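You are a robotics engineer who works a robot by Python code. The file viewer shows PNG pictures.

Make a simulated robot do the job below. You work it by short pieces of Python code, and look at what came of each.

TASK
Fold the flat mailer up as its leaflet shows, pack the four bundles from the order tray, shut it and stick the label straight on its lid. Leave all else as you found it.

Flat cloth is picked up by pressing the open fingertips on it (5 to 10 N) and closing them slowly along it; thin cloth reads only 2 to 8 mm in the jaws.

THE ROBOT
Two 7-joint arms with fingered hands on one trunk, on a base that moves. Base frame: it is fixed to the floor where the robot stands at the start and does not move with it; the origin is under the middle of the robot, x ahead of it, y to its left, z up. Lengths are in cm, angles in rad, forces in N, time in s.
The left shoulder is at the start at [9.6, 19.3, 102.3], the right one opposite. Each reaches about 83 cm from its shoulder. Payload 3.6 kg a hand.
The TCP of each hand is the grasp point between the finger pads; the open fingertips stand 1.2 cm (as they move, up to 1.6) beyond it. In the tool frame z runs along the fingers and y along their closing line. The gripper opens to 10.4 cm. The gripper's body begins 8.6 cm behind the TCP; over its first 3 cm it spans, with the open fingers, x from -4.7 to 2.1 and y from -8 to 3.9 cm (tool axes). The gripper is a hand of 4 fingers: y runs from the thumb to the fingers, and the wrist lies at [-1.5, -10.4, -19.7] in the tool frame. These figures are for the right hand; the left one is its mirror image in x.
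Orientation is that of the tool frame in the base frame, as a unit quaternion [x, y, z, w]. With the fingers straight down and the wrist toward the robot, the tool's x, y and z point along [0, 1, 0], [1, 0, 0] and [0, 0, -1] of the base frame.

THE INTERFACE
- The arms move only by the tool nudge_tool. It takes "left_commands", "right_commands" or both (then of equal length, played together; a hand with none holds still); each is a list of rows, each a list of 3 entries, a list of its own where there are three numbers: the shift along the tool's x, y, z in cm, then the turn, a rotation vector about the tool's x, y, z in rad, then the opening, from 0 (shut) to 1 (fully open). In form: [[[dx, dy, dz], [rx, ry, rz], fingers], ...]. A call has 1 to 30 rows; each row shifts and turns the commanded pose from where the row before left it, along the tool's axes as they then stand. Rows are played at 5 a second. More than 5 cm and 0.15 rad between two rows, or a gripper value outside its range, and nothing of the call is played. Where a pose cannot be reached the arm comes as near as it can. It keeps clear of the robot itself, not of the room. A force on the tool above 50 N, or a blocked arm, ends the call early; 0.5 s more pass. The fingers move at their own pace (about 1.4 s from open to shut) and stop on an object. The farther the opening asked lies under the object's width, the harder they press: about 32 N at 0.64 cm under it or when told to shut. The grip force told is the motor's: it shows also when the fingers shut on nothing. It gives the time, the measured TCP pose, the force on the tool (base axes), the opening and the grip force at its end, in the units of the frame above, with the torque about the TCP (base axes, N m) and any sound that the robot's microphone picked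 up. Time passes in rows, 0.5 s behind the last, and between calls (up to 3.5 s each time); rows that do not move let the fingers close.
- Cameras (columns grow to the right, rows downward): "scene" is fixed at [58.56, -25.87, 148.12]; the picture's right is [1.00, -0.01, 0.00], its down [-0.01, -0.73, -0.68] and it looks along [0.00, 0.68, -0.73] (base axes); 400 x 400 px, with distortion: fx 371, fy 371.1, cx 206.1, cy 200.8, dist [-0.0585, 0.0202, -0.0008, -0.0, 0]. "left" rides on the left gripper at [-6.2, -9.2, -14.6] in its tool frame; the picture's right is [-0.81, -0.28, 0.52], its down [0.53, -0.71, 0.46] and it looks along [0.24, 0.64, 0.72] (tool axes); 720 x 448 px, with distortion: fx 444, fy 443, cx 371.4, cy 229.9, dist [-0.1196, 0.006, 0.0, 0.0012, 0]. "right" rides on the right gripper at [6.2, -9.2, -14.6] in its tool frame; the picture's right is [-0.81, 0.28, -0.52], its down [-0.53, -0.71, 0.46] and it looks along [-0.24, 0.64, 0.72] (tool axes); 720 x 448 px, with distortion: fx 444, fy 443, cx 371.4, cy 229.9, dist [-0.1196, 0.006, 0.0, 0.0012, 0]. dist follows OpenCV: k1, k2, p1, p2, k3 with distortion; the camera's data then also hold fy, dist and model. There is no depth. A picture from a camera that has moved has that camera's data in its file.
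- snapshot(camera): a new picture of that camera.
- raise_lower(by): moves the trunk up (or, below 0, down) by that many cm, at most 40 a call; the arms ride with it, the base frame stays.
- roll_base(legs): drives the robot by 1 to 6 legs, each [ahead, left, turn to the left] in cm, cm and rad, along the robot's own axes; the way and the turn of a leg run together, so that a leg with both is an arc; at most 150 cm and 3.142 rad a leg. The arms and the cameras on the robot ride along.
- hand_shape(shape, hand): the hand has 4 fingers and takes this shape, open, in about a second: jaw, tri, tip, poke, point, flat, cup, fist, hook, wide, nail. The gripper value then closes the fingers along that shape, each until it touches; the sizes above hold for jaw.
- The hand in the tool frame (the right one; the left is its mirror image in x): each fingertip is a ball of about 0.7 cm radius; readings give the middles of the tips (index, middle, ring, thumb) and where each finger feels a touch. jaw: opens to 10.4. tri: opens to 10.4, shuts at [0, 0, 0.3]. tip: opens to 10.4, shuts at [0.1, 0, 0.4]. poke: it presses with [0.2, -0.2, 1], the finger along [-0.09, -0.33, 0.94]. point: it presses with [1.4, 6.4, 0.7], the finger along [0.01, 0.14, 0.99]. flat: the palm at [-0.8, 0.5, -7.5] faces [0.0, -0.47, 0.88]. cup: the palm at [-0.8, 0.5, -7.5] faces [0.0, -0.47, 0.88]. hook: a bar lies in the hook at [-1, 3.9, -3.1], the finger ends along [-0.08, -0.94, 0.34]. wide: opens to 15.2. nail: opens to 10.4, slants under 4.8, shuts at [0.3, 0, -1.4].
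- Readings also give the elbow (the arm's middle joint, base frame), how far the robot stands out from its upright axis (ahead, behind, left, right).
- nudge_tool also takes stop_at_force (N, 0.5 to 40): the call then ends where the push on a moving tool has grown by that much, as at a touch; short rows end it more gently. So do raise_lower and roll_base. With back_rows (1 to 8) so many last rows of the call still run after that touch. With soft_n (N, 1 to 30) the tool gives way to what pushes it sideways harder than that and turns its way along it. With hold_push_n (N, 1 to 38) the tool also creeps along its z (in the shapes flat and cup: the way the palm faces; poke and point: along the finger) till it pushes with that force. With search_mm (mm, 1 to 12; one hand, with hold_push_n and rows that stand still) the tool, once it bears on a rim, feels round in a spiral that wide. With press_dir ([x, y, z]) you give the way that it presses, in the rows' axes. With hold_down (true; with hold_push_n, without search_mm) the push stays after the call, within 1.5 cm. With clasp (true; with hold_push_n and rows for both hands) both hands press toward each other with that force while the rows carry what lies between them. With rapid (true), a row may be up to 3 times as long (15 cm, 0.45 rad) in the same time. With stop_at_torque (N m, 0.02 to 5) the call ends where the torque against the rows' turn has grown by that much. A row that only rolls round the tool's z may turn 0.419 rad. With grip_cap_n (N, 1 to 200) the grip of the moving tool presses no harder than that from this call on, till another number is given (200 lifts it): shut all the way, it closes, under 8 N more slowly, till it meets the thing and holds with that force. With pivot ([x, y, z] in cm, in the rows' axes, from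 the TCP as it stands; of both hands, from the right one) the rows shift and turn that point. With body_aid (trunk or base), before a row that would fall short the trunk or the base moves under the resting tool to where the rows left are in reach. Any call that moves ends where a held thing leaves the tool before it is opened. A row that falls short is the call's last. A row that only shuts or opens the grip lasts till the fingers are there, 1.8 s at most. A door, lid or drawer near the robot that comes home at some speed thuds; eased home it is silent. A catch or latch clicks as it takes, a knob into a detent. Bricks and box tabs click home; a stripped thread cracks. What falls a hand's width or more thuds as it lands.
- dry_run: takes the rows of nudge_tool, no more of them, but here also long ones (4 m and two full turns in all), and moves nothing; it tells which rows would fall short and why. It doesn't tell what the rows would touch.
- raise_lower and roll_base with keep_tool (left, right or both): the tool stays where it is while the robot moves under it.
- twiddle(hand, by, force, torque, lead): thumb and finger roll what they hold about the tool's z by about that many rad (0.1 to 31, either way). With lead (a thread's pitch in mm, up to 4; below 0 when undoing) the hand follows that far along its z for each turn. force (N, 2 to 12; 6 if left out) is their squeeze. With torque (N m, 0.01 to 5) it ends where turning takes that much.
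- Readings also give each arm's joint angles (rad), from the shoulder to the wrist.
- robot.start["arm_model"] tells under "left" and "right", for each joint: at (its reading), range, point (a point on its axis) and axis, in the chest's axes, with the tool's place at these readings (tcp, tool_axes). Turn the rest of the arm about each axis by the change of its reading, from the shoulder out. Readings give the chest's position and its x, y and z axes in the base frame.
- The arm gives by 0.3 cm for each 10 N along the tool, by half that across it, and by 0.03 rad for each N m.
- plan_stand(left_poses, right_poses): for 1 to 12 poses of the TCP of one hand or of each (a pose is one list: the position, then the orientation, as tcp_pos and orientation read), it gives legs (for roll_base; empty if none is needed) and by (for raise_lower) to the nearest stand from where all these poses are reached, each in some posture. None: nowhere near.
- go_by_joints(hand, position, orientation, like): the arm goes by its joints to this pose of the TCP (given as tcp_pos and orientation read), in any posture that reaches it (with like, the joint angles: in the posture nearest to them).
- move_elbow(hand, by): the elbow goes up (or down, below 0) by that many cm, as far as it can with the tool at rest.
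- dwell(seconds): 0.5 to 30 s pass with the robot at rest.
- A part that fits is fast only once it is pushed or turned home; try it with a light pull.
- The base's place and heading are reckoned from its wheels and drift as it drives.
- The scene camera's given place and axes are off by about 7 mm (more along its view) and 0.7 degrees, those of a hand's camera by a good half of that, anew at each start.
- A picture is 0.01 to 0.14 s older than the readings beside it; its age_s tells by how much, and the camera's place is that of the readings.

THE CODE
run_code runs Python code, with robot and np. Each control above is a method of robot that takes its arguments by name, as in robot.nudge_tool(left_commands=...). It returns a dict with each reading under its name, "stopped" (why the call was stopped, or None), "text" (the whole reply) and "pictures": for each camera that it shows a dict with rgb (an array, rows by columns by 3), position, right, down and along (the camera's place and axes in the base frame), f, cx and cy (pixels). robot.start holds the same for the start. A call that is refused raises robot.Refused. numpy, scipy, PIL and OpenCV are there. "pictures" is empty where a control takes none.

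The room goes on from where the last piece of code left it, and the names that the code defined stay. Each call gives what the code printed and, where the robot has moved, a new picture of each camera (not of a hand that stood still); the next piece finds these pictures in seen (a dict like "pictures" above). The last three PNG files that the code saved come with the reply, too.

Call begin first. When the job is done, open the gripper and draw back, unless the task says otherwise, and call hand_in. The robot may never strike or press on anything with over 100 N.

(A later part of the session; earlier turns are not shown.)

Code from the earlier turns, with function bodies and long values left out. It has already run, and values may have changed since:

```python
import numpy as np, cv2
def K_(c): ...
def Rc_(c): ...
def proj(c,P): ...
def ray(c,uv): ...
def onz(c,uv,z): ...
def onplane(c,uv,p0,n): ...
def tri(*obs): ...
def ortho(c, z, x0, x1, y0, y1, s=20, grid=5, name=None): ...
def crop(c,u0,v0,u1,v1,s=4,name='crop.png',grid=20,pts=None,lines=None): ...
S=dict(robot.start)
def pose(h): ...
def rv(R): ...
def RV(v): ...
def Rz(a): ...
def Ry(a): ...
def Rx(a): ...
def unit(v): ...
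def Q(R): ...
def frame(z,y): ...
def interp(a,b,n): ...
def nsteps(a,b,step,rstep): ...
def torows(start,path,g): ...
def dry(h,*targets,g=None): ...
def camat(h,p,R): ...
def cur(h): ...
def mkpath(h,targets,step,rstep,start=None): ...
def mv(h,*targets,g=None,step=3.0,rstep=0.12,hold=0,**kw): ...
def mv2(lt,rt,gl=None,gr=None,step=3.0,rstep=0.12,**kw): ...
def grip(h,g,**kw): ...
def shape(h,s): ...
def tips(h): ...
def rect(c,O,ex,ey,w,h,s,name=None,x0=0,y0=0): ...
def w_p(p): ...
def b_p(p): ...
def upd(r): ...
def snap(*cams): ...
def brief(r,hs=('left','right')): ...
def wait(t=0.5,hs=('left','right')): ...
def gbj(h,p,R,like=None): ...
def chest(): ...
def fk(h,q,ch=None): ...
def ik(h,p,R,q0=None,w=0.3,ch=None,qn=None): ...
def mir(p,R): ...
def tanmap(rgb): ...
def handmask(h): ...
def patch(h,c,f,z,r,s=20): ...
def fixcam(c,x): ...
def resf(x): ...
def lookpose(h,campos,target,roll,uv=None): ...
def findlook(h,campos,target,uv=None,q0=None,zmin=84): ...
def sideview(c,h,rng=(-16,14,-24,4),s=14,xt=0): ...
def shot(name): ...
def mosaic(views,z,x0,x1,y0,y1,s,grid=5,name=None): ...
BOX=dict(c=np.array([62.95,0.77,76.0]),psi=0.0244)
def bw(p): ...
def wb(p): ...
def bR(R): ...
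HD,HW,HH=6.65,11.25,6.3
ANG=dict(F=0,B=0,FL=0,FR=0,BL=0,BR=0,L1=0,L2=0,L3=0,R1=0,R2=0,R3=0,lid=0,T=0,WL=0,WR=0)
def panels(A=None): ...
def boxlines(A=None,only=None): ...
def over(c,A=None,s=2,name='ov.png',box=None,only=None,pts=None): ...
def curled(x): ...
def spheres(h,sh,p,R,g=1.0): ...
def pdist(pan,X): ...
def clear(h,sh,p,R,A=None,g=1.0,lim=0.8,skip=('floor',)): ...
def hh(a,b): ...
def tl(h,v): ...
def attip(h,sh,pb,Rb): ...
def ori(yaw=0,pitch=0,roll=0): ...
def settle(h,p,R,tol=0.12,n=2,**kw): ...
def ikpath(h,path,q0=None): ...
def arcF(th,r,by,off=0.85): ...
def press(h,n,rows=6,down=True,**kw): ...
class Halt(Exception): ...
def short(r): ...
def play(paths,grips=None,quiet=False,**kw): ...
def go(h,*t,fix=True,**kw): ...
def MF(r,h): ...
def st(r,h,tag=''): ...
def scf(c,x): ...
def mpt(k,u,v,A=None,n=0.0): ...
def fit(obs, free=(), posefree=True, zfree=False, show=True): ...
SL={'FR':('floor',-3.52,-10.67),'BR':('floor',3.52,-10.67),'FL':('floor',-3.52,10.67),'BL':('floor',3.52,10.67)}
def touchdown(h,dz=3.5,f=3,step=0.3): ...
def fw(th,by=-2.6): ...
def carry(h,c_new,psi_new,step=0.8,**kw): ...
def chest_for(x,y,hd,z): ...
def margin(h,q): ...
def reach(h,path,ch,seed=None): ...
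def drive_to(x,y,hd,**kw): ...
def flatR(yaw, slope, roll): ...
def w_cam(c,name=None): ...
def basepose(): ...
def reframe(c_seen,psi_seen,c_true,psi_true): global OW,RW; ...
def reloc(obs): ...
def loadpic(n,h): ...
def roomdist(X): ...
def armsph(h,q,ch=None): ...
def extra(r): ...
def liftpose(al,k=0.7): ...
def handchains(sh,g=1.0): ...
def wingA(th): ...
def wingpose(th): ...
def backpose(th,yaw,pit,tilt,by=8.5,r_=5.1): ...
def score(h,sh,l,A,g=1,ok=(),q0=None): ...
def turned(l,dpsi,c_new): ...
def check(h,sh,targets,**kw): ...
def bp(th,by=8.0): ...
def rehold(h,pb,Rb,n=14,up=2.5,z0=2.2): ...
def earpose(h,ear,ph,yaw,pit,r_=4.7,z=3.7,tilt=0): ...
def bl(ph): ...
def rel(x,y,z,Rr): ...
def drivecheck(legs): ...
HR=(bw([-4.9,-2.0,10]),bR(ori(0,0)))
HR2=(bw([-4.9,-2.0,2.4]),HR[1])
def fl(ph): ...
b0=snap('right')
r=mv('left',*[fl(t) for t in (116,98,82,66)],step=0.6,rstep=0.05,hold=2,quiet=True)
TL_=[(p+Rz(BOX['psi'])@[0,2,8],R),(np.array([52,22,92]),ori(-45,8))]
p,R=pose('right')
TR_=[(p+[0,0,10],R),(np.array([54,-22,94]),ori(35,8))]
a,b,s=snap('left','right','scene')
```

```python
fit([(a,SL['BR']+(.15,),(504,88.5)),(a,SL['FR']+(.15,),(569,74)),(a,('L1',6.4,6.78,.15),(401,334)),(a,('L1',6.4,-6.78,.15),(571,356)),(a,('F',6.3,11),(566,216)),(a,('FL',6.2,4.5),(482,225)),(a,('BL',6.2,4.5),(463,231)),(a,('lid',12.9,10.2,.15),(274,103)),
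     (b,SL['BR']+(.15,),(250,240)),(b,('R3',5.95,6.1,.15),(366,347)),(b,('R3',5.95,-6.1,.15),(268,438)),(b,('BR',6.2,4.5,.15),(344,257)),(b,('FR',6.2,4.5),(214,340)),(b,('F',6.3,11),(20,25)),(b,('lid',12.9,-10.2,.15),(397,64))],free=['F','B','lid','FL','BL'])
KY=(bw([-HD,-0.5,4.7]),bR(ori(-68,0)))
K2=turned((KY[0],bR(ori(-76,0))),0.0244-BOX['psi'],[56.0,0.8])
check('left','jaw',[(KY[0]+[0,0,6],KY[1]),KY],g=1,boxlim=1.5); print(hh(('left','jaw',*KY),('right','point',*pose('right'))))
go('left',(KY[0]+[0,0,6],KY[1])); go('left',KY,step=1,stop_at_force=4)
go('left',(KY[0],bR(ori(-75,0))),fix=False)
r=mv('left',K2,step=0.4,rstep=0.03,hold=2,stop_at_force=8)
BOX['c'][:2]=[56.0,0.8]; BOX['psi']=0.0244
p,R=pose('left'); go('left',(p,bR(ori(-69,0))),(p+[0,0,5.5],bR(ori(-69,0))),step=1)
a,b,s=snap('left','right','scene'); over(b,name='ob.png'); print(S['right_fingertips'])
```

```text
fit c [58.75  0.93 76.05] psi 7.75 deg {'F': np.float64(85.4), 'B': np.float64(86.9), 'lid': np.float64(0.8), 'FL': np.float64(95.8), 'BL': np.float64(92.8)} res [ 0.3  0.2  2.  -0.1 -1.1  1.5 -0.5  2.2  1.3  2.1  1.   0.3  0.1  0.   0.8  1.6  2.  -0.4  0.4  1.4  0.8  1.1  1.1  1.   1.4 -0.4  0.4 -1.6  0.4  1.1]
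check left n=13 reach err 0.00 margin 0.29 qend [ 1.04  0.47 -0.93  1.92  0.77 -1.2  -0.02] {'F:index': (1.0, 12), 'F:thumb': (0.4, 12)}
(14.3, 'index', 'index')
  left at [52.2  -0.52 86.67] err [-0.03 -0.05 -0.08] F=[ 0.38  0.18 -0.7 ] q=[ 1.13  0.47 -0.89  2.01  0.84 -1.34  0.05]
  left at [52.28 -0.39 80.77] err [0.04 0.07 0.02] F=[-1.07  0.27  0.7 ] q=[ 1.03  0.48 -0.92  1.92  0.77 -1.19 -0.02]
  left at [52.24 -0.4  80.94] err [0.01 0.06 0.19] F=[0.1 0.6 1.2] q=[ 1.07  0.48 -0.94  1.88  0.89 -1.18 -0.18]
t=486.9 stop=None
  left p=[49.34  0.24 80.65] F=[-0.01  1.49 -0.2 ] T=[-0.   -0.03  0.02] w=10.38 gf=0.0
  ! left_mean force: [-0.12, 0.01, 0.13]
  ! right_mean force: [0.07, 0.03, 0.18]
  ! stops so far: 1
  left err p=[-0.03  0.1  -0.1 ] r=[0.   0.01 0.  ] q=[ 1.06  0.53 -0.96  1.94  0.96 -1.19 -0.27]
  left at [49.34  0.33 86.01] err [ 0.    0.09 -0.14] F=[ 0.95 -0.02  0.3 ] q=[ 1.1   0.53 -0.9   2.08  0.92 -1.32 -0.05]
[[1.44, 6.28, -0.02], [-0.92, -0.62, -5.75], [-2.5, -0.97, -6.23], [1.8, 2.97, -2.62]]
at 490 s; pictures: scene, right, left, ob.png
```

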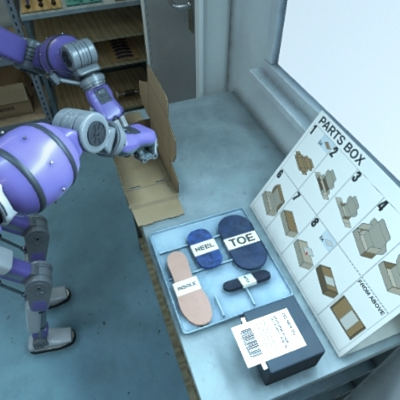

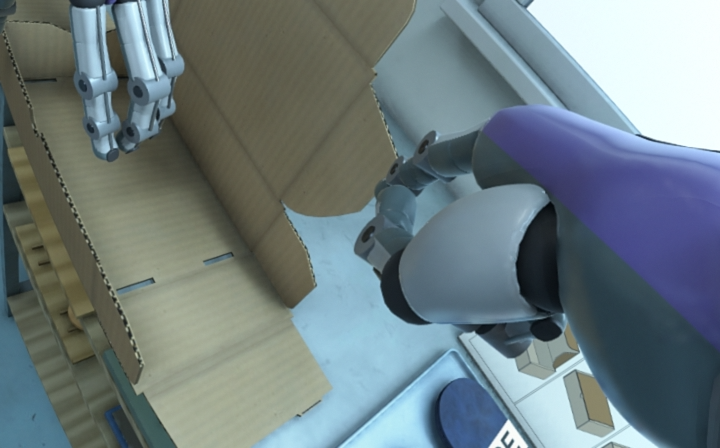

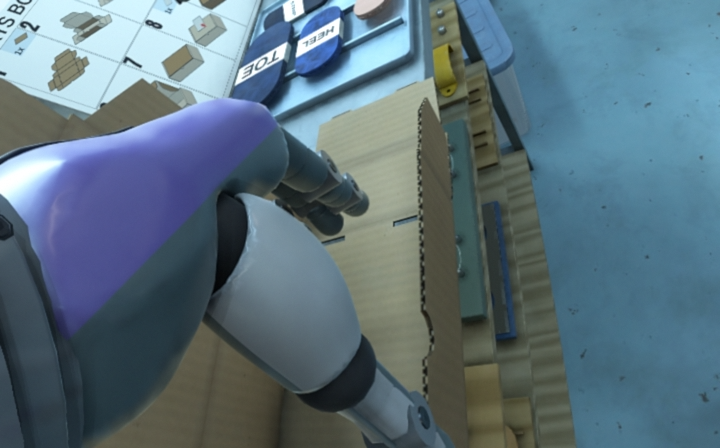

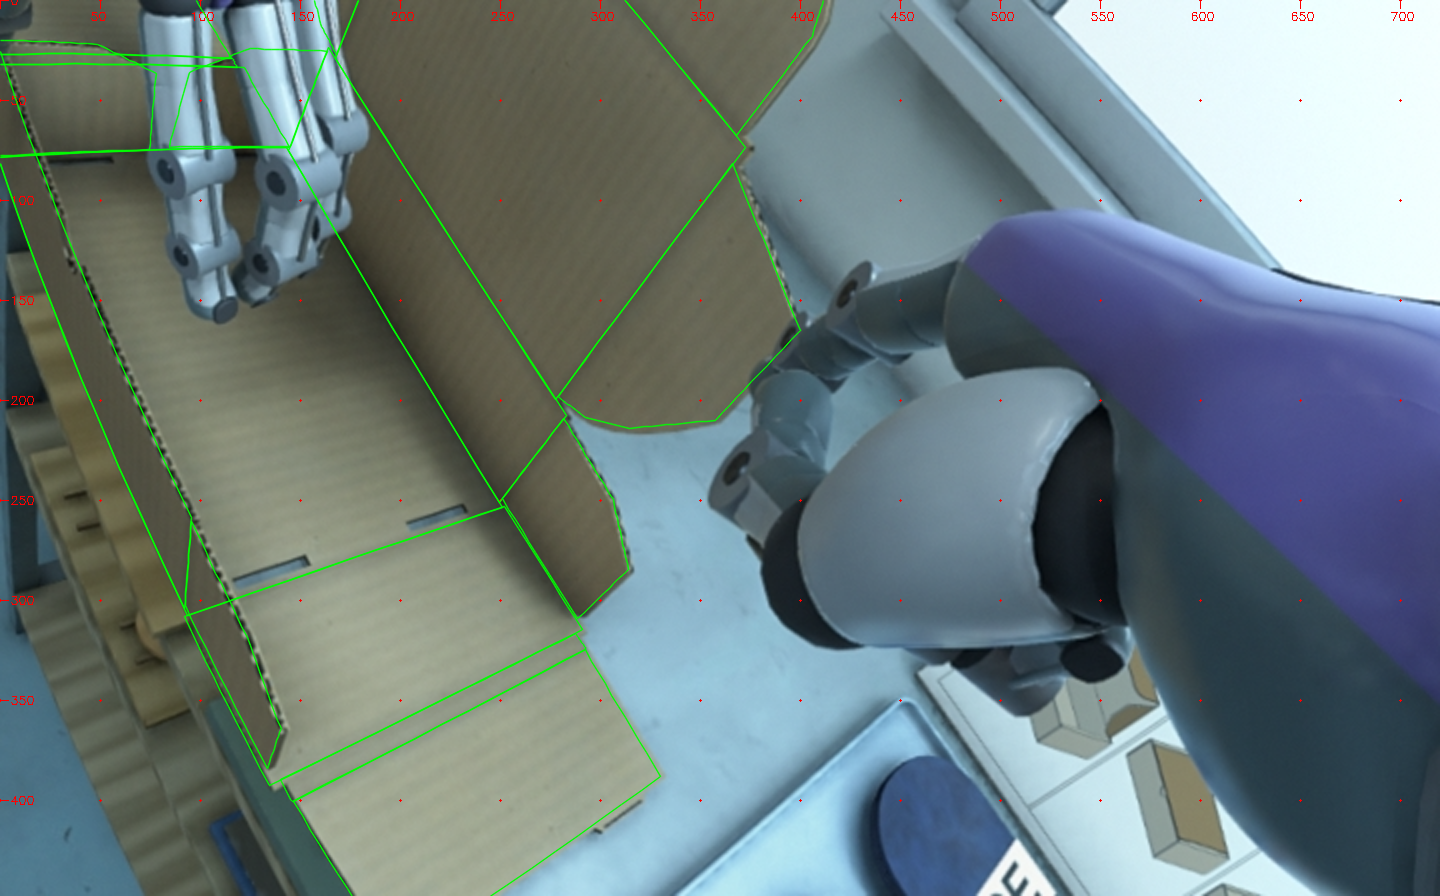

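```python
BOX['c'][:2]=[56.05,0.7]; ANG['B']=86
HL=(bw([-4.7,2.0,10]),bR(ori(0,0))); HL2=(bw([-4.7,2.0,2.4]),HL[1])
check('left','jaw',[HL,HL2],boxlim=1.2)
def fr(ph): return earpose('right','FR',ph,np.interp(ph,[0,60,125],[55,65,75]),np.interp(ph,[0,120],[12,15]),z=np.interp(ph,[60,125],[3.7,4.2]))
def br(ph): return earpose('right','BR',ph,np.interp(ph,[0,60,120],[92,88,72]),np.interp(ph,[0,120],[15,20]),tilt=np.interp(ph,[30,110],[0,-12]))
for ph in (-20,0,30,60,90,110,135): print(ph,clear('right','point',*fr(ph),{'FR':max(ph,0)},lim=1.5),clear('right','point',*br(ph),{'BR':max(ph,0),'FR':92},lim=1.5))
TF=[(fr(-22)[0]+[0,0,7],fr(-22)[1]),fr(-22)]
q=check('right','point',TF+[fr(t) for t in (0,30,60,90,110,135)],lim=6,skip=('floor','FR'))
TB=[(br(-22)[0]+[-3,-5,6],br(-22)[1]),br(-22)]
check('right','point',TB+[br(t) for t in (0,30,60,90,110,135)],lim=6,skip=('floor','BR'),start=fr(60),q0=q,A={'FR':92})
go('left',HL); go('left',HL2,step=1,stop_at_force=5); touchdown('left',1.5); press('left',14,rows=8)
```

```text
check left n=13 reach err 0.00 margin 0.15 qend [ 0.82  0.32 -0.95  2.03 -0.07 -1.62  1.  ] {'F:thumb': (0.7, 12)}
-20 {} {}
0 {'FR:index': 0.1} {'BR:index': -0.0}
30 {'FR:index': 0.1} {'BR:index': 0.1}
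60 {'FR:index': 0.1} {'BR:index': 0.1}
90 {'FR:index': 0.1} {'BR:index': 0.1}
110 {'FR:index': 0.1} {'BR:index': 0.1}
135 {'FR:index': 0.1} {'FR:thumb': 1.4, 'BR:index': 0.1}
check right n=18 reach err 0.00 margin 0.27 qend [ 1.08  1.01 -1.04  1.7   1.92 -0.75 -1.19] {'tray:ring': (3.3, 11)}
check right n=19 reach err 2.33 margin 0.16 qend [ 1.02  0.9  -0.95  1.51  2.11 -0.66 -1.59] {'tray:ring': (4.3, 0), 'tray:thumb': (2.8, 11), 'tray:middle': (5.6, 5), 'ARM/tray': (5.0, 18), 'tray:wrist': (4.3, 17)}
Traceback (most recent call last):
  File "code87", line 11, in <module>
    check('right','point',TB+[br(t) for t in (0,30,60,90,110,135)],lim=6,skip=('floor','BR'),start=fr(60),q0=q,A={'FR':92})
    ~~~~~^^^^^^^^^^^^^^^^^^^^^^^^^^^^^^^^^^^^^^^^^^^^^^^^^^^^^^^^^^^^^^^^^^^^^^^^^^^^^^^^^^^^^^^^^^^^^^^^^^^^^^^^^^^^^^^^^^
  File "code69", line 8, in check
    if float(t.split('reach err ')[1].split()[0])>0.6: raise Halt('out of reach')
                                                       ^^^^^^^^^^^^^^^^^^^^^^^^^^
Halt: out of reach
at 490 s; pictures: none, as the robot has not moved
```

```python
go('left',HL); go('left',HL2,step=1,stop_at_force=5); touchdown('left',1.5); press('left',14,rows=8)
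go('right',TF[0]); go('right',TF[1],step=1,stop_at_force=4)
for tt in ([-5,10,25,40,55],[70,85,100,112,122,131]):
    r=mv('right',*[fr(t) for t in tt],step=0.6,rstep=0.05,hold=3,quiet=True,stop_at_force=6); st(r,'right',tt[-1])
    if r['stopped']: break
r=mv('right',*[fr(t) for t in (116,98,82,66)],step=0.6,rstep=0.05,hold=2,quiet=True); st(r,'right')
a,b,s=snap('left','right','scene'); over(a,{'FR':90},name='oa.png');
```

```text
left at [51.17  2.53 86.03] err [-0.13 -0.06 -0.02] F=[-0.7  -0.18  0.  ] q=[ 0.94  0.28 -0.92  2.18  0.02 -1.86  0.97]
  left at [51.26  2.5  78.54] err [-0.04 -0.09  0.09] F=[ 0.38 -0.13 -0.5 ] q=[ 0.84  0.33 -0.98  2.04 -0.06 -1.62  1.02]
  !! ["stopped in row 5 (left hand): the force on the tool changed by as much as was asked; the commanded pose now lies on the row's line, as far along as the tool got"]
touchdown tip [1.03 1.35 1.23] F [-0.6  0.1  1.3] touch [None, [0.81, 6.19, 1.19], None, None] | stopped in row 5 (left hand): the force on the tool changed by as much as was asked; the commanded pose now lies on the row's line, as far along as the tool got 
t=502.0 stop=None
  left p=[51.34  2.46 77.16] F=[-2.66 -0.33 14.4 ] T=[ 0.19 -0.9   0.05] w=10.38 gf=0.0
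  ! left_mean force: [-2.13, -0.58, 11.02]
  ! left_touch: [-, [0.86, 6.16, 1.14], -, -]
  ! right_mean force: [-0.12, 0.16, -0.08]
  ! stops so far: 1
  right at [ 44.63 -20.81  85.24] err [ 0.08 -0.19  0.14] F=[0.04 0.41 0.8 ] q=[ 0.92  1.55 -1.05  2.23  1.7  -0.32 -0.65]
  right at [ 44.54 -20.8   78.2 ] err [-0.02 -0.18  0.1 ] F=[ 0.38 -0.13  0.2 ] q=[ 0.82  1.41 -1.1   2.07  1.69 -0.24 -0.8 ]
55 tip [ -3.75 -14.45   3.89] F [-0.99 -0.82  0.08] touch [[1.07, 6.95, 0.48], None, None, None] | None []
131 tip [-2.75 -8.66  4.31] F [ 0.76 -0.86  0.53] touch [[1.79, 6.8, 0.41], None, None, None] | None []
 tip [ -3.31 -14.13   3.81] F [0.35 0.03 0.33] touch None | None []
at 521 s; pictures: scene, right, left, oa.png
```

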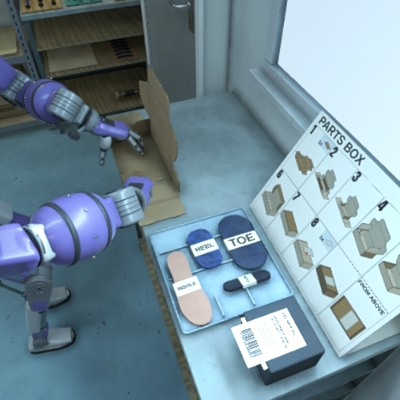

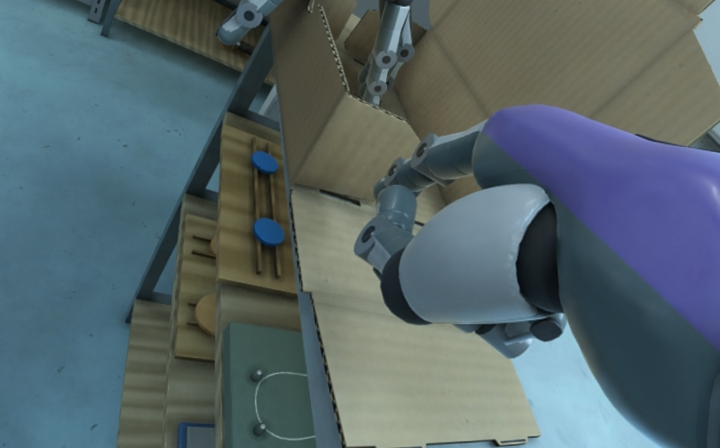

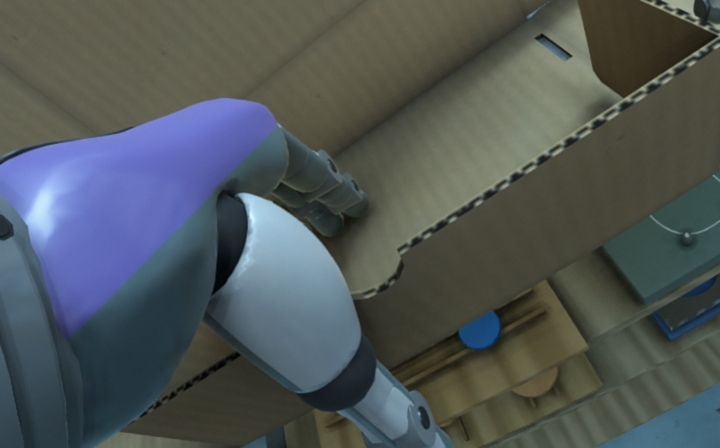

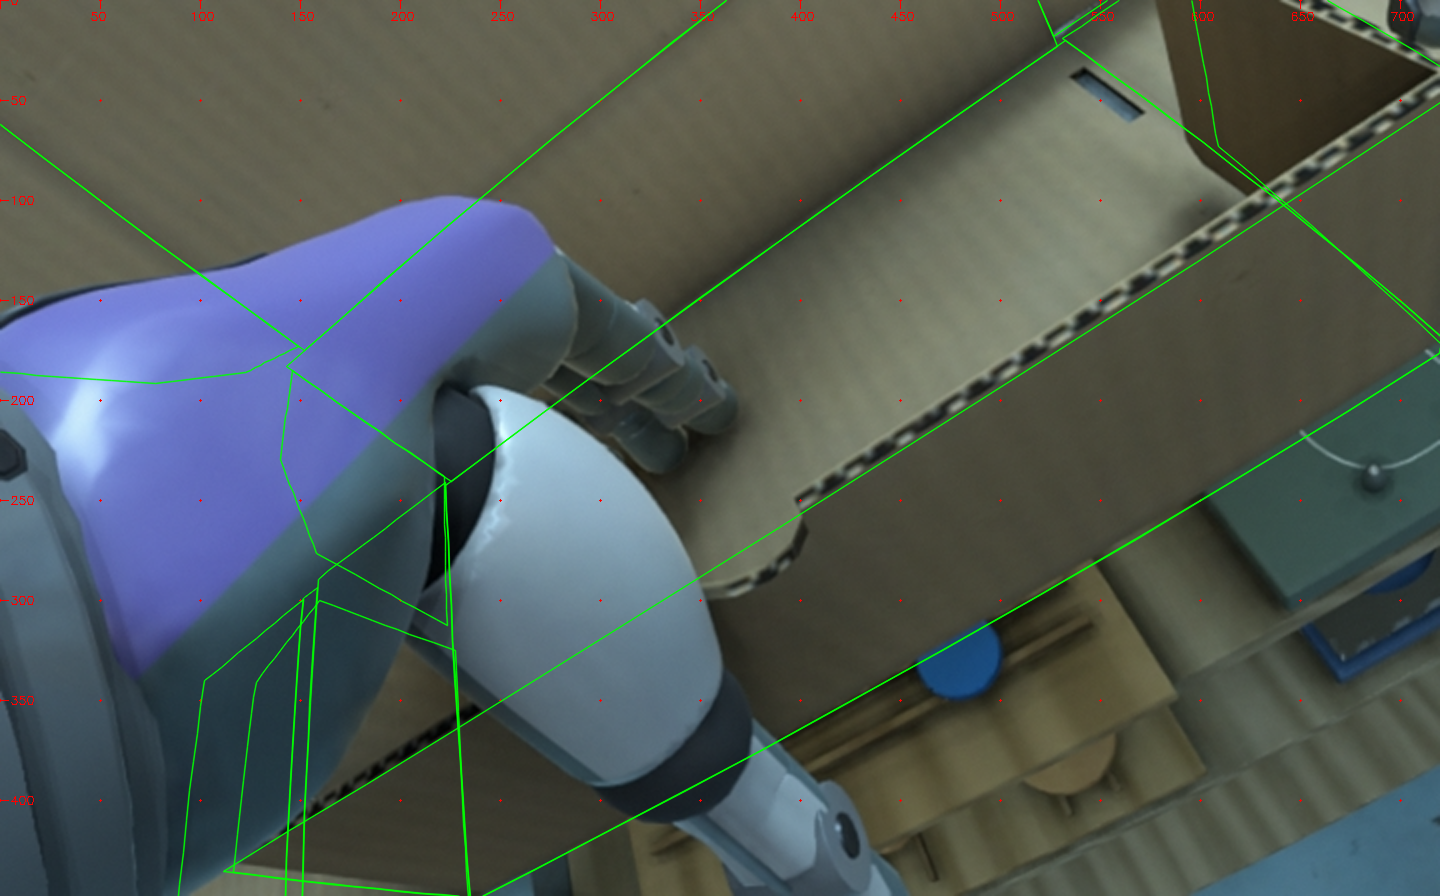

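```python
ANG.update(FR=94,F=87.5)
p,R=pose('right'); go('right',(p+[0,-3,7],R))
r=upd(robot.raise_lower(by=-6,keep_tool='both')); brief(r); print(S['chest position'])
TB=[(br(-22)[0]+[-7,-5,7],br(0)[1]),(br(-22)[0]+[0,-4,3],br(-22)[1]),br(-22)]
check('right','point',TB+[br(t) for t in (0,30,60,90,110,135)],lim=6,skip=('floor','BR'))
```

```text
right at [ 52.01 -22.59  85.47] err [0.01 0.08 0.07] F=[-0.09  0.35  0.3 ] q=[ 1.02  1.31 -0.9   1.84  2.08 -0.74 -1.14]
t=524.3 stop=None
  left p=[51.45  2.59 77.23] F=[ 1.62  0.7  13.5 ] T=[ 0.15 -0.82 -0.01] w=10.37 gf=0.1
  right p=[ 52.03 -22.65  85.48] F=[ 0.21 -0.6  -0.6 ] T=[ 0.01 -0.01 -0.02] w=0.00 gf=0.1
  ! left_touch: [-, [0.9, 6.18, 1.12], -, -]
  ! stops so far: 1
[ 14.49   1.17 113.64]
check right n=19 reach err 0.00 margin 0.36 qend [ 1.08  0.99 -0.86  1.7   1.99 -0.67 -1.37] {'tray:middle': (4.1, 6), 'tray:thumb': (2.8, 11), 'ARM/tray': (5.0, 18), 'tray:wrist': (4.3, 17)}
at 524 s; pictures: scene, right
```

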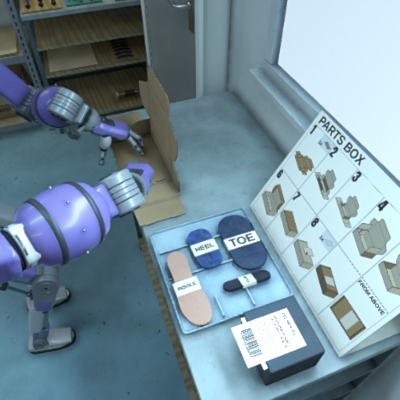

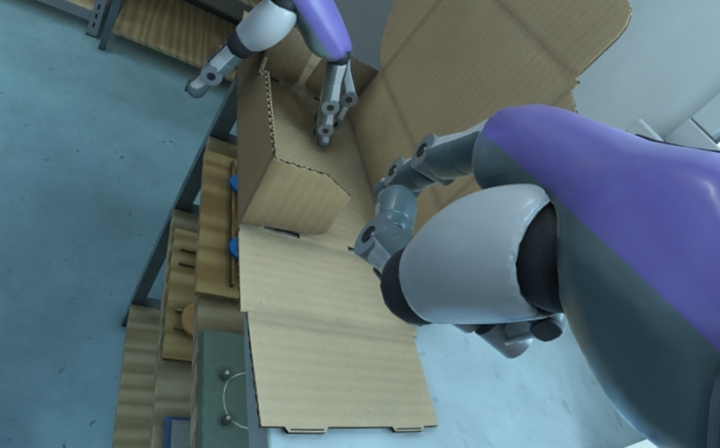

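```python
def armclear(h):
    X,r=armsph(h,S[h+'_joint angles']); return {k:round(float((d-r).min()),1) for k,d in roomdist(X).items() if (d-r).min()<8}
go('right',*TB[:2],step=2); print(armclear('right')); go('right',TB[2],step=1,stop_at_force=4); print(armclear('right'))
for tt in ([-5,10,25,40,55],[70,85,100,112,122,132]):
    r=mv('right',*[br(t) for t in tt],step=0.6,rstep=0.05,hold=3,quiet=True,stop_at_force=6); st(r,'right',tt[-1]); print(armclear('right'))
    if r['stopped']: break
r=mv('right',*[br(t) for t in (116,98,82,66)],step=0.6,rstep=0.05,hold=2,quiet=True); st(r,'right')
p,R=pose('right'); go('right',(p+[-3,-4,6],R))
a,b,s=snap('left','right','scene'); over(a,{'BR':90},name='oa.png'); over(b,{'BR':90},name='ob.png');
```

```text
right at [ 67.78 -24.2   80.75] err [ 0.08  0.06 -0.05] F=[-0.89 -0.43 -0.1 ] q=[ 1.72  0.52 -0.94  0.39  1.92 -1.67 -1.84]
{}
  right at [ 67.86 -20.26  77.75] err [ 0.16 -0.   -0.05] F=[ 0.53 -0.29  0.7 ] q=[ 1.64  0.49 -0.92  0.52  1.91 -1.56 -1.78]
{'tray': 7.6}
55 tip [  3.42 -14.61   3.58] F [ 0.94 -0.48  0.19] touch [[1.85, 6.82, 0.52], None, None, None] | None []
{'tray': 6.9}
132 tip [ 2.8  -8.6   4.17] F [-0.33 -0.84 -0.12] touch [[0.98, 6.88, 0.47], None, None, None] | None []
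{'tray': 5.1}
 tip [  3.04 -13.98   3.82] F [-0.56 -0.02 -0.35] touch None | None []
  right at [ 57.94 -23.14  84.09] err [ 0.21  0.01 -0.02] F=[-0.13 -0.38 -0.1 ] q=[ 1.24  1.06 -0.74  1.51  2.11 -1.25 -1.46]
at 544 s; pictures: scene, right, oa.png, ob.png
```

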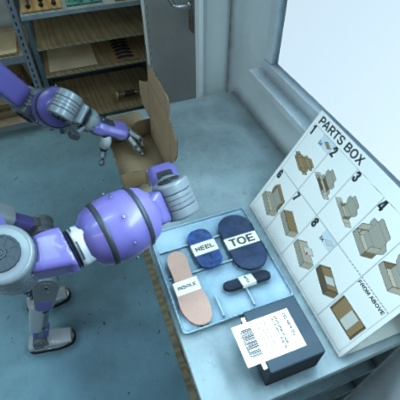

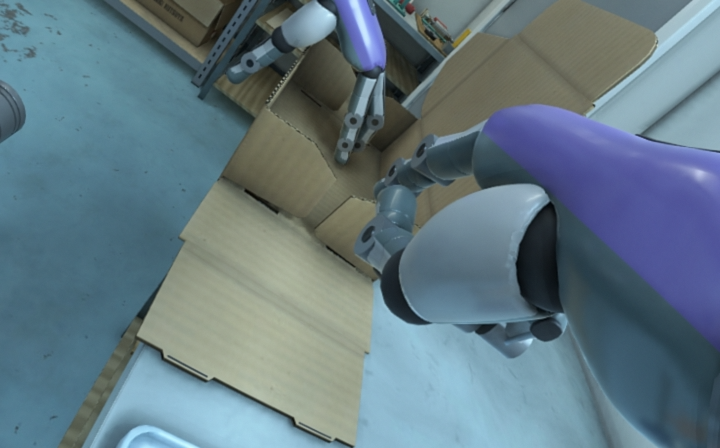

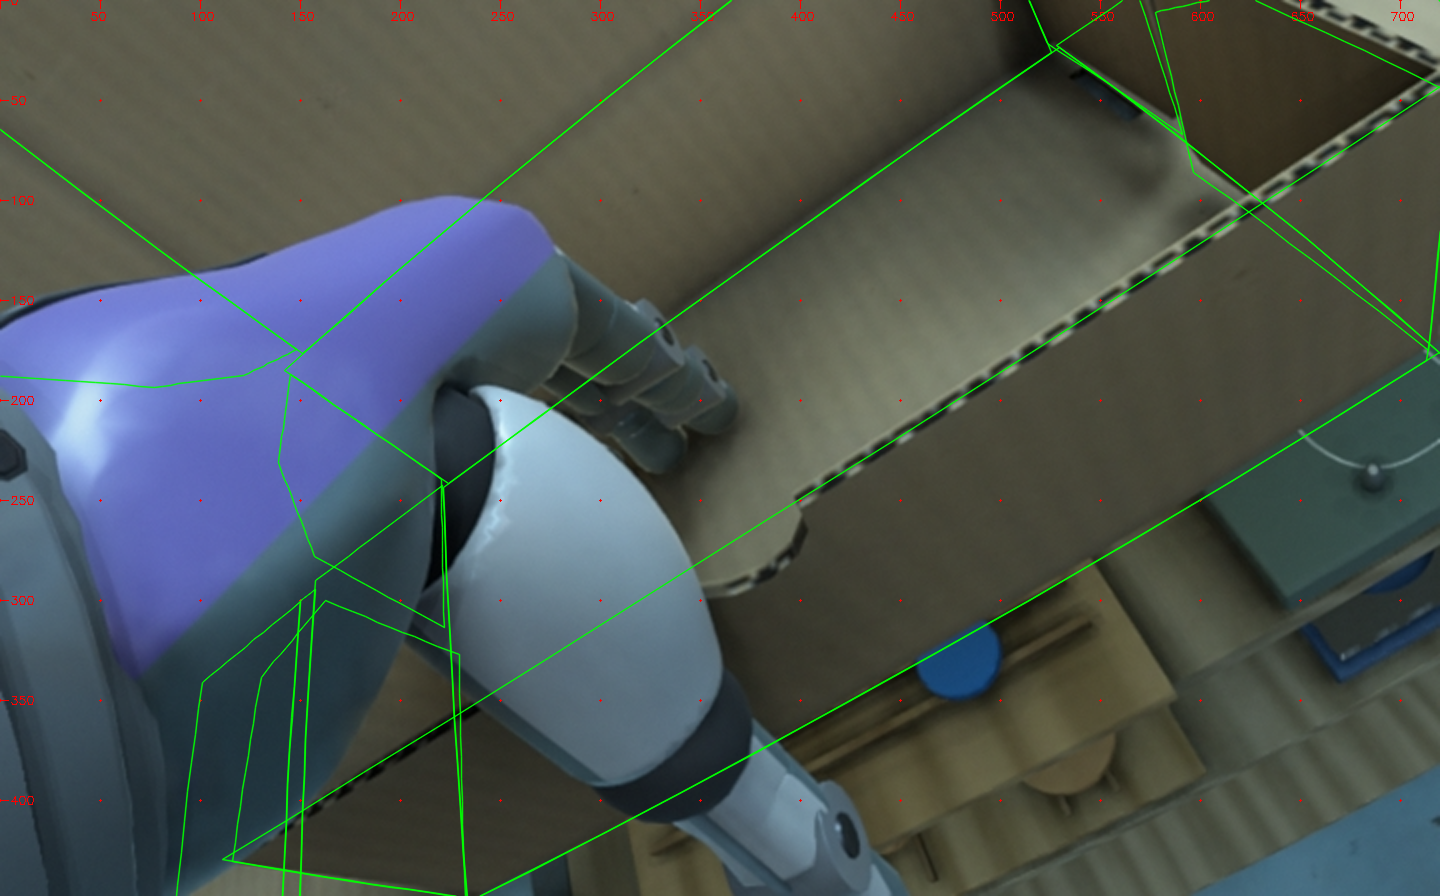

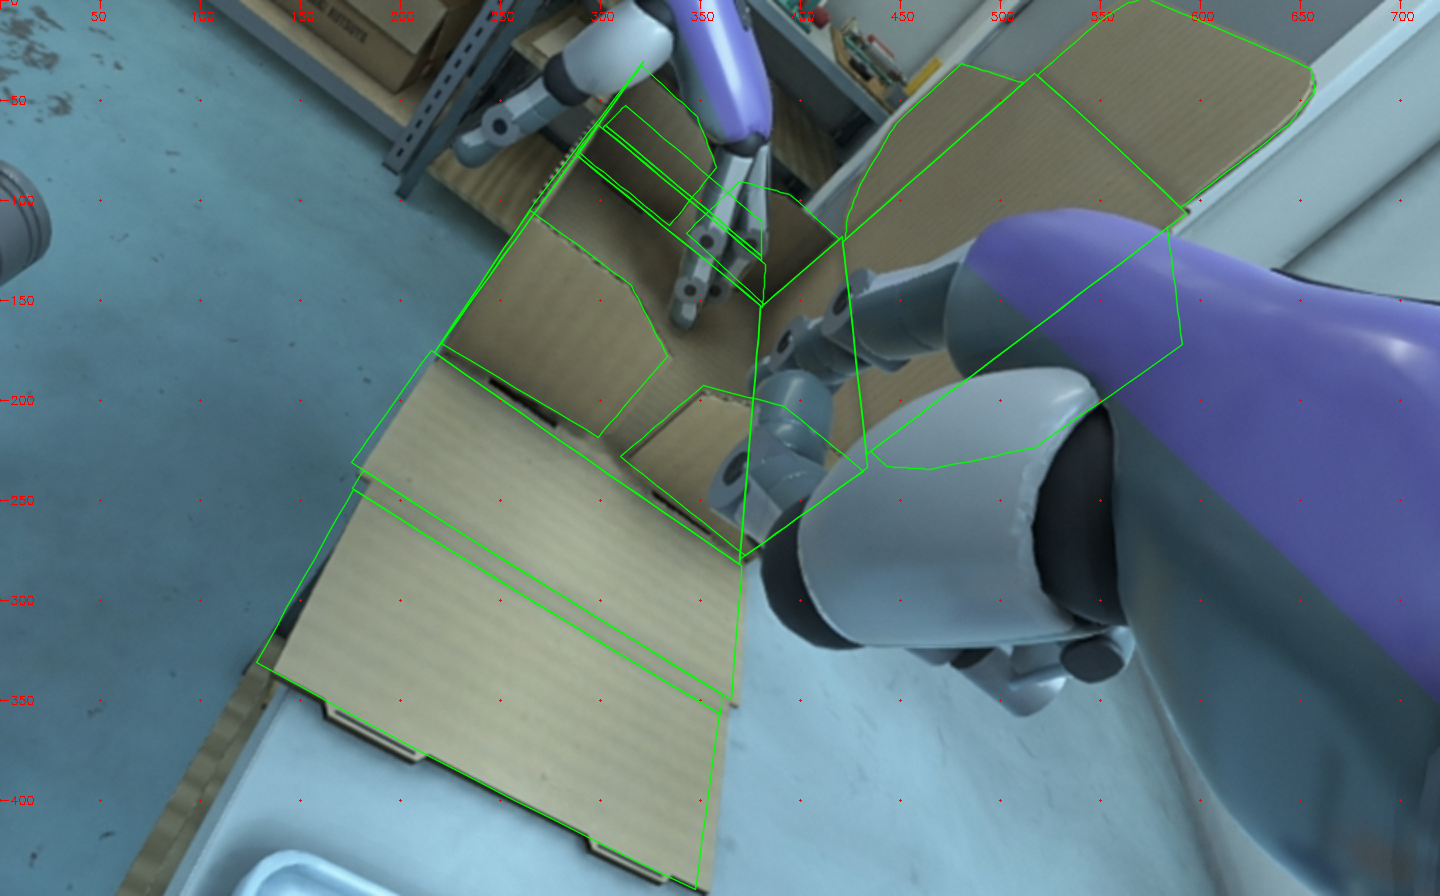

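```python
ANG['BR']=92
fit([(a,SL['BR']+(.15,),(553.5,47)),(b,('R3',5.95,6.1,.15),(353,446)),(b,('R3',5.95,-6.1,.15),(137,336)),(b,('R1',6.4,-6.78,.15),(180,236)),(b,('R1',6.4,6.78,.15),(370,352)),(b,('FR',6.2,4.5),(335,179)),(b,('BR',6.2,4.5),(352,197)),(b,('lid',12.9,-10.2,.15),(594,106)),(a,('F',6.3,-10),('F',6.3,10),(600,120))],free=['F','B','FR','BR'])
def sidepose(h,th,r_=5.4):
    k='R1' if h=='right' else 'L1'; sg=1 if h=='right' else -1
    o,U,V,N,_=panels({k:th})[k]; v=np.interp(th,[0,16,35],[-6.05,-6.0,-4.6])
    return attip(h,'point',o+r_*U+v*V-N*0.9,ori(sg*np.interp(th,[0,20,60],[12,18,45]),np.interp(th,[0,20,60,90],[42,40,25,18])))
for th in (-10,0,10,20,35,50,70,92): print(th,clear('right','point',*sidepose('right',th),{'R1':max(th,0)},lim=1.2),hh(('right','point',*sidepose('right',th)),('left','jaw',*pose('left'))))
S0=sidepose('right',-12)
TS=[(np.array([50,-23,85]),ori(40,18)),(S0[0]+[-3.5,0,5],S0[1]),(S0[0]+[-3,0,0],S0[1]),S0]
q=check('right','point',TS,lim=5,boxlim=1.2)
check('right','point',[sidepose('right',t) for t in (0,10,20,35,50,70,92)],start=S0,q0=q,lim=5,skip=tuple(panels()))
```

```text
fit c [56.21  0.53 76.05] psi 1.83 deg {'F': np.float64(85.9), 'B': np.float64(86.4), 'FR': np.float64(93.0), 'BR': np.float64(88.6)} res [-3.   0.7  0.9  1.8 -3.   0.7 -0.4 -1.3 -0.  -0.2  0.6  0.1  0.7  0.1 -0.6  0.1  0. ]
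-10 {'R1:index': 0.2, 'R2:index': 0.7, 'table:index': 0.4} (17.7, 'index', 'thumb')
0 {'R1:index': -0.5, 'R2:index': 0.2, 'R3:index': 0.9, 'table:index': 0.4} (17.3, 'index', 'cam')
10 {'R1:index': -0.5, 'R2:index': 0.0, 'R3:index': 0.7, 'table:index': 0.4} (16.9, 'index', 'cam')
20 {'R1:index': -0.6, 'R2:index': -0.3, 'R3:index': 0.3, 'table:index': 0.6} (16.5, 'index', 'cam')
35 {'R1:index': -0.4, 'R2:index': -0.8, 'R3:index': -0.9} (16.2, 'index', 'cam')
50 {'R1:index': -0.2, 'R2:index': -0.3, 'R3:index': -0.4} (15.5, 'index', 'cam')
70 {'R1:index': 0.1, 'R2:index': 0.2, 'R3:index': 0.3} (13.9, 'index', 'cam')
92 {'FR:index': 0.3, 'R1:index': 0.1, 'R2:index': 0.5, 'R3:index': 0.7} (11.8, 'index', 'cam')
check right n=17 reach err 0.01 margin 0.13 qend [ 1.16  1.11 -1.97  2.01 -1.28 -1.24  2.27] {'R1:index': (0.3, 16), 'R2:index': (0.9, 16), 'table:index': (0.4, 16)}
check right n=10 reach err 0.01 margin 0.04 qend [ 2.34  1.37 -2.53  2.26 -0.24 -0.17  1.43] {'table:index': (0.4, 0), 'tray:ring': (4.1, 6)}
at 544 s; pictures: none, as the robot has not moved
```

```python
sp=lambda t,h='right':sidepose(h,t,4.7)
S0=sp(-16); TS=[(np.array([50,-23,85]),ori(40,18)),(S0[0]+[-3.5,0,5],S0[1]),(S0[0]+[-3,0,0],S0[1]),S0]
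print(clear('right','point',*S0,lim=1.2))
t_=dry('right',*TS,*[sp(t) for t in (0,20,35,50,70,92)]); print(t_)
assert 'every row is in reach' in t_
go('right',TS[0]); go('right',TS[1],TS[2],step=1.5,rstep=0.08,stop_at_force=5); go('right',S0,step=0.5,stop_at_force=3)
print(wb(tips('right')[0]),armclear('right'))
for tt in ([-8,0,8,16],[25,35,48]):
    r=mv('right',*[sp(t) for t in tt],step=0.5,rstep=0.05,hold=2,quiet=True,stop_at_force=8); st(r,'right',tt[-1]); print(armclear('right'),S['right_joint angles'])
    if r['stopped']: break
a,b,s=snap('left','right','scene'); over(s,{'R1':48},s=6,box=(90,60,290,240),name='os.png');
```

```text
{'R1:index': 0.5, 'table:index': 0.4}
every row is in reach
right fingertips at the last pose, as now bent (base frame): [[38.9, 45.2, 80.6], [37.7, 36.7, 83.9], [39.0, 35.6, 84.2], [37.0, 41.8, 82.1]]
  right at [ 50.05 -23.01  85.06] err [ 0.05 -0.01  0.06] F=[-0.32 -0.31 -0.4 ] q=[ 0.86  1.68 -0.83  2.29  1.16 -0.16  0.15]
  right at [ 43.31 -17.54  69.54] err [-0.04  0.16  0.07] F=[ 0.12 -0.26  0.  ] q=[ 1.19  1.08 -2.1   2.05 -1.29 -1.35  2.24]
  right at [ 46.34 -17.69  69.43] err [-0.01  0.01 -0.04] F=[-6.92 -1.59  1.9 ] q=[ 1.22  1.07 -2.06  2.02 -1.24 -1.29  2.25]
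[ -6.3  -15.55  -2.41] {}
16 tip [ -6.   -16.3    0.43] F [-3.18  0.18 -2.74] touch [[1.33, 6.97, -1.17], None, None, None] | None []
{} [1.333, 1.204, -2.094, 2.108, -1.276, -1.122, 2.272]
48 tip [ -4.33 -15.12   2.81] F [-2.19 -1.29 -2.03] touch [[1.65, 6.68, -1.79], None, None, None] | None []
{} [1.604, 1.426, -2.004, 2.149, -1.381, -0.393, 2.423]
at 565 s; pictures: scene, right, os.png
```

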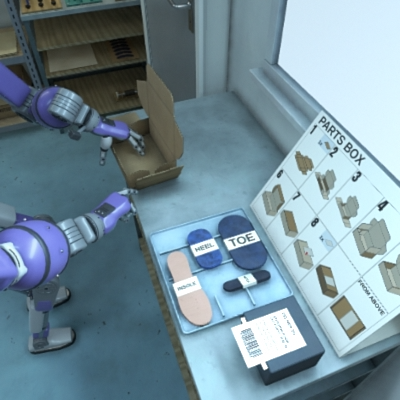

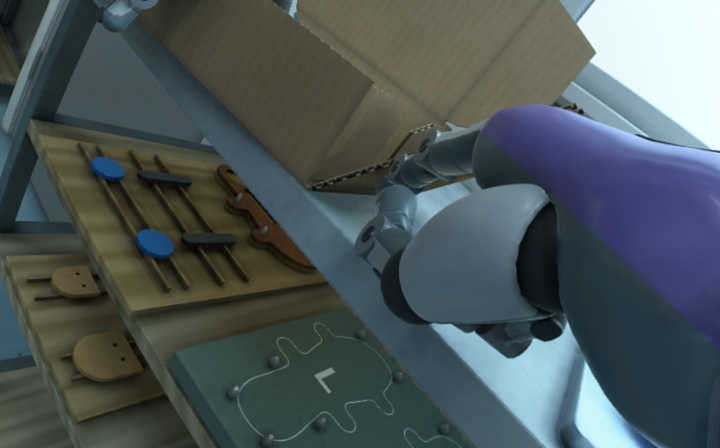

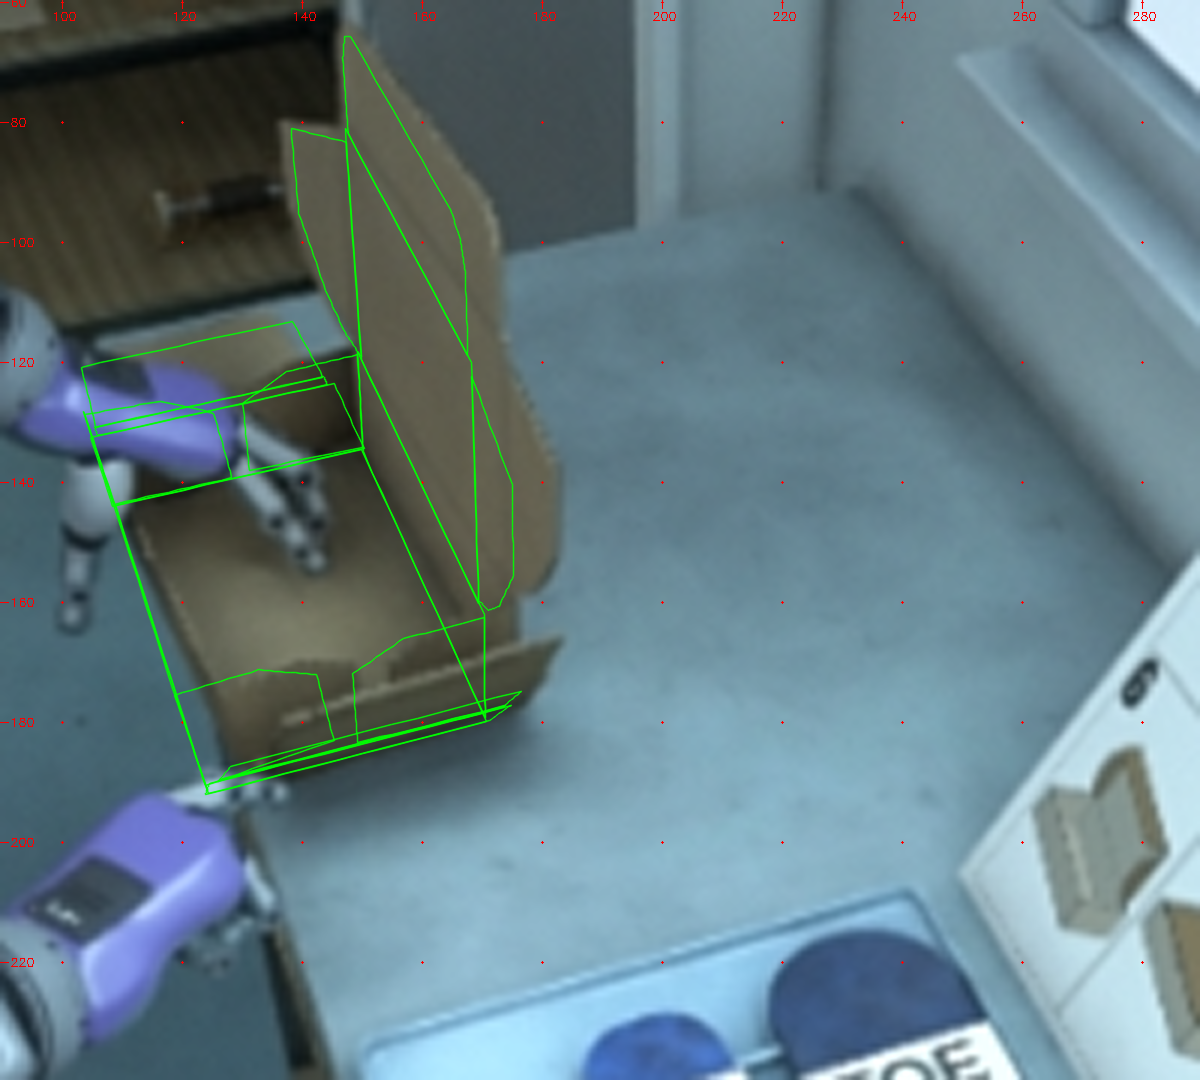

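```python
BOX['psi']+=np.radians(5); BOX['c'][:2]+=[0.6,0.2]; ANG['R1']=55
crop(a,360,0,720,448,s=3,name='oa.png'); crop(b,200,0,620,260,s=3,name='ob.png'); over(s,s=6,box=(90,60,290,240),name='os.png');
```

```text
at 565 s; pictures: oa.png, ob.png, os.png
```

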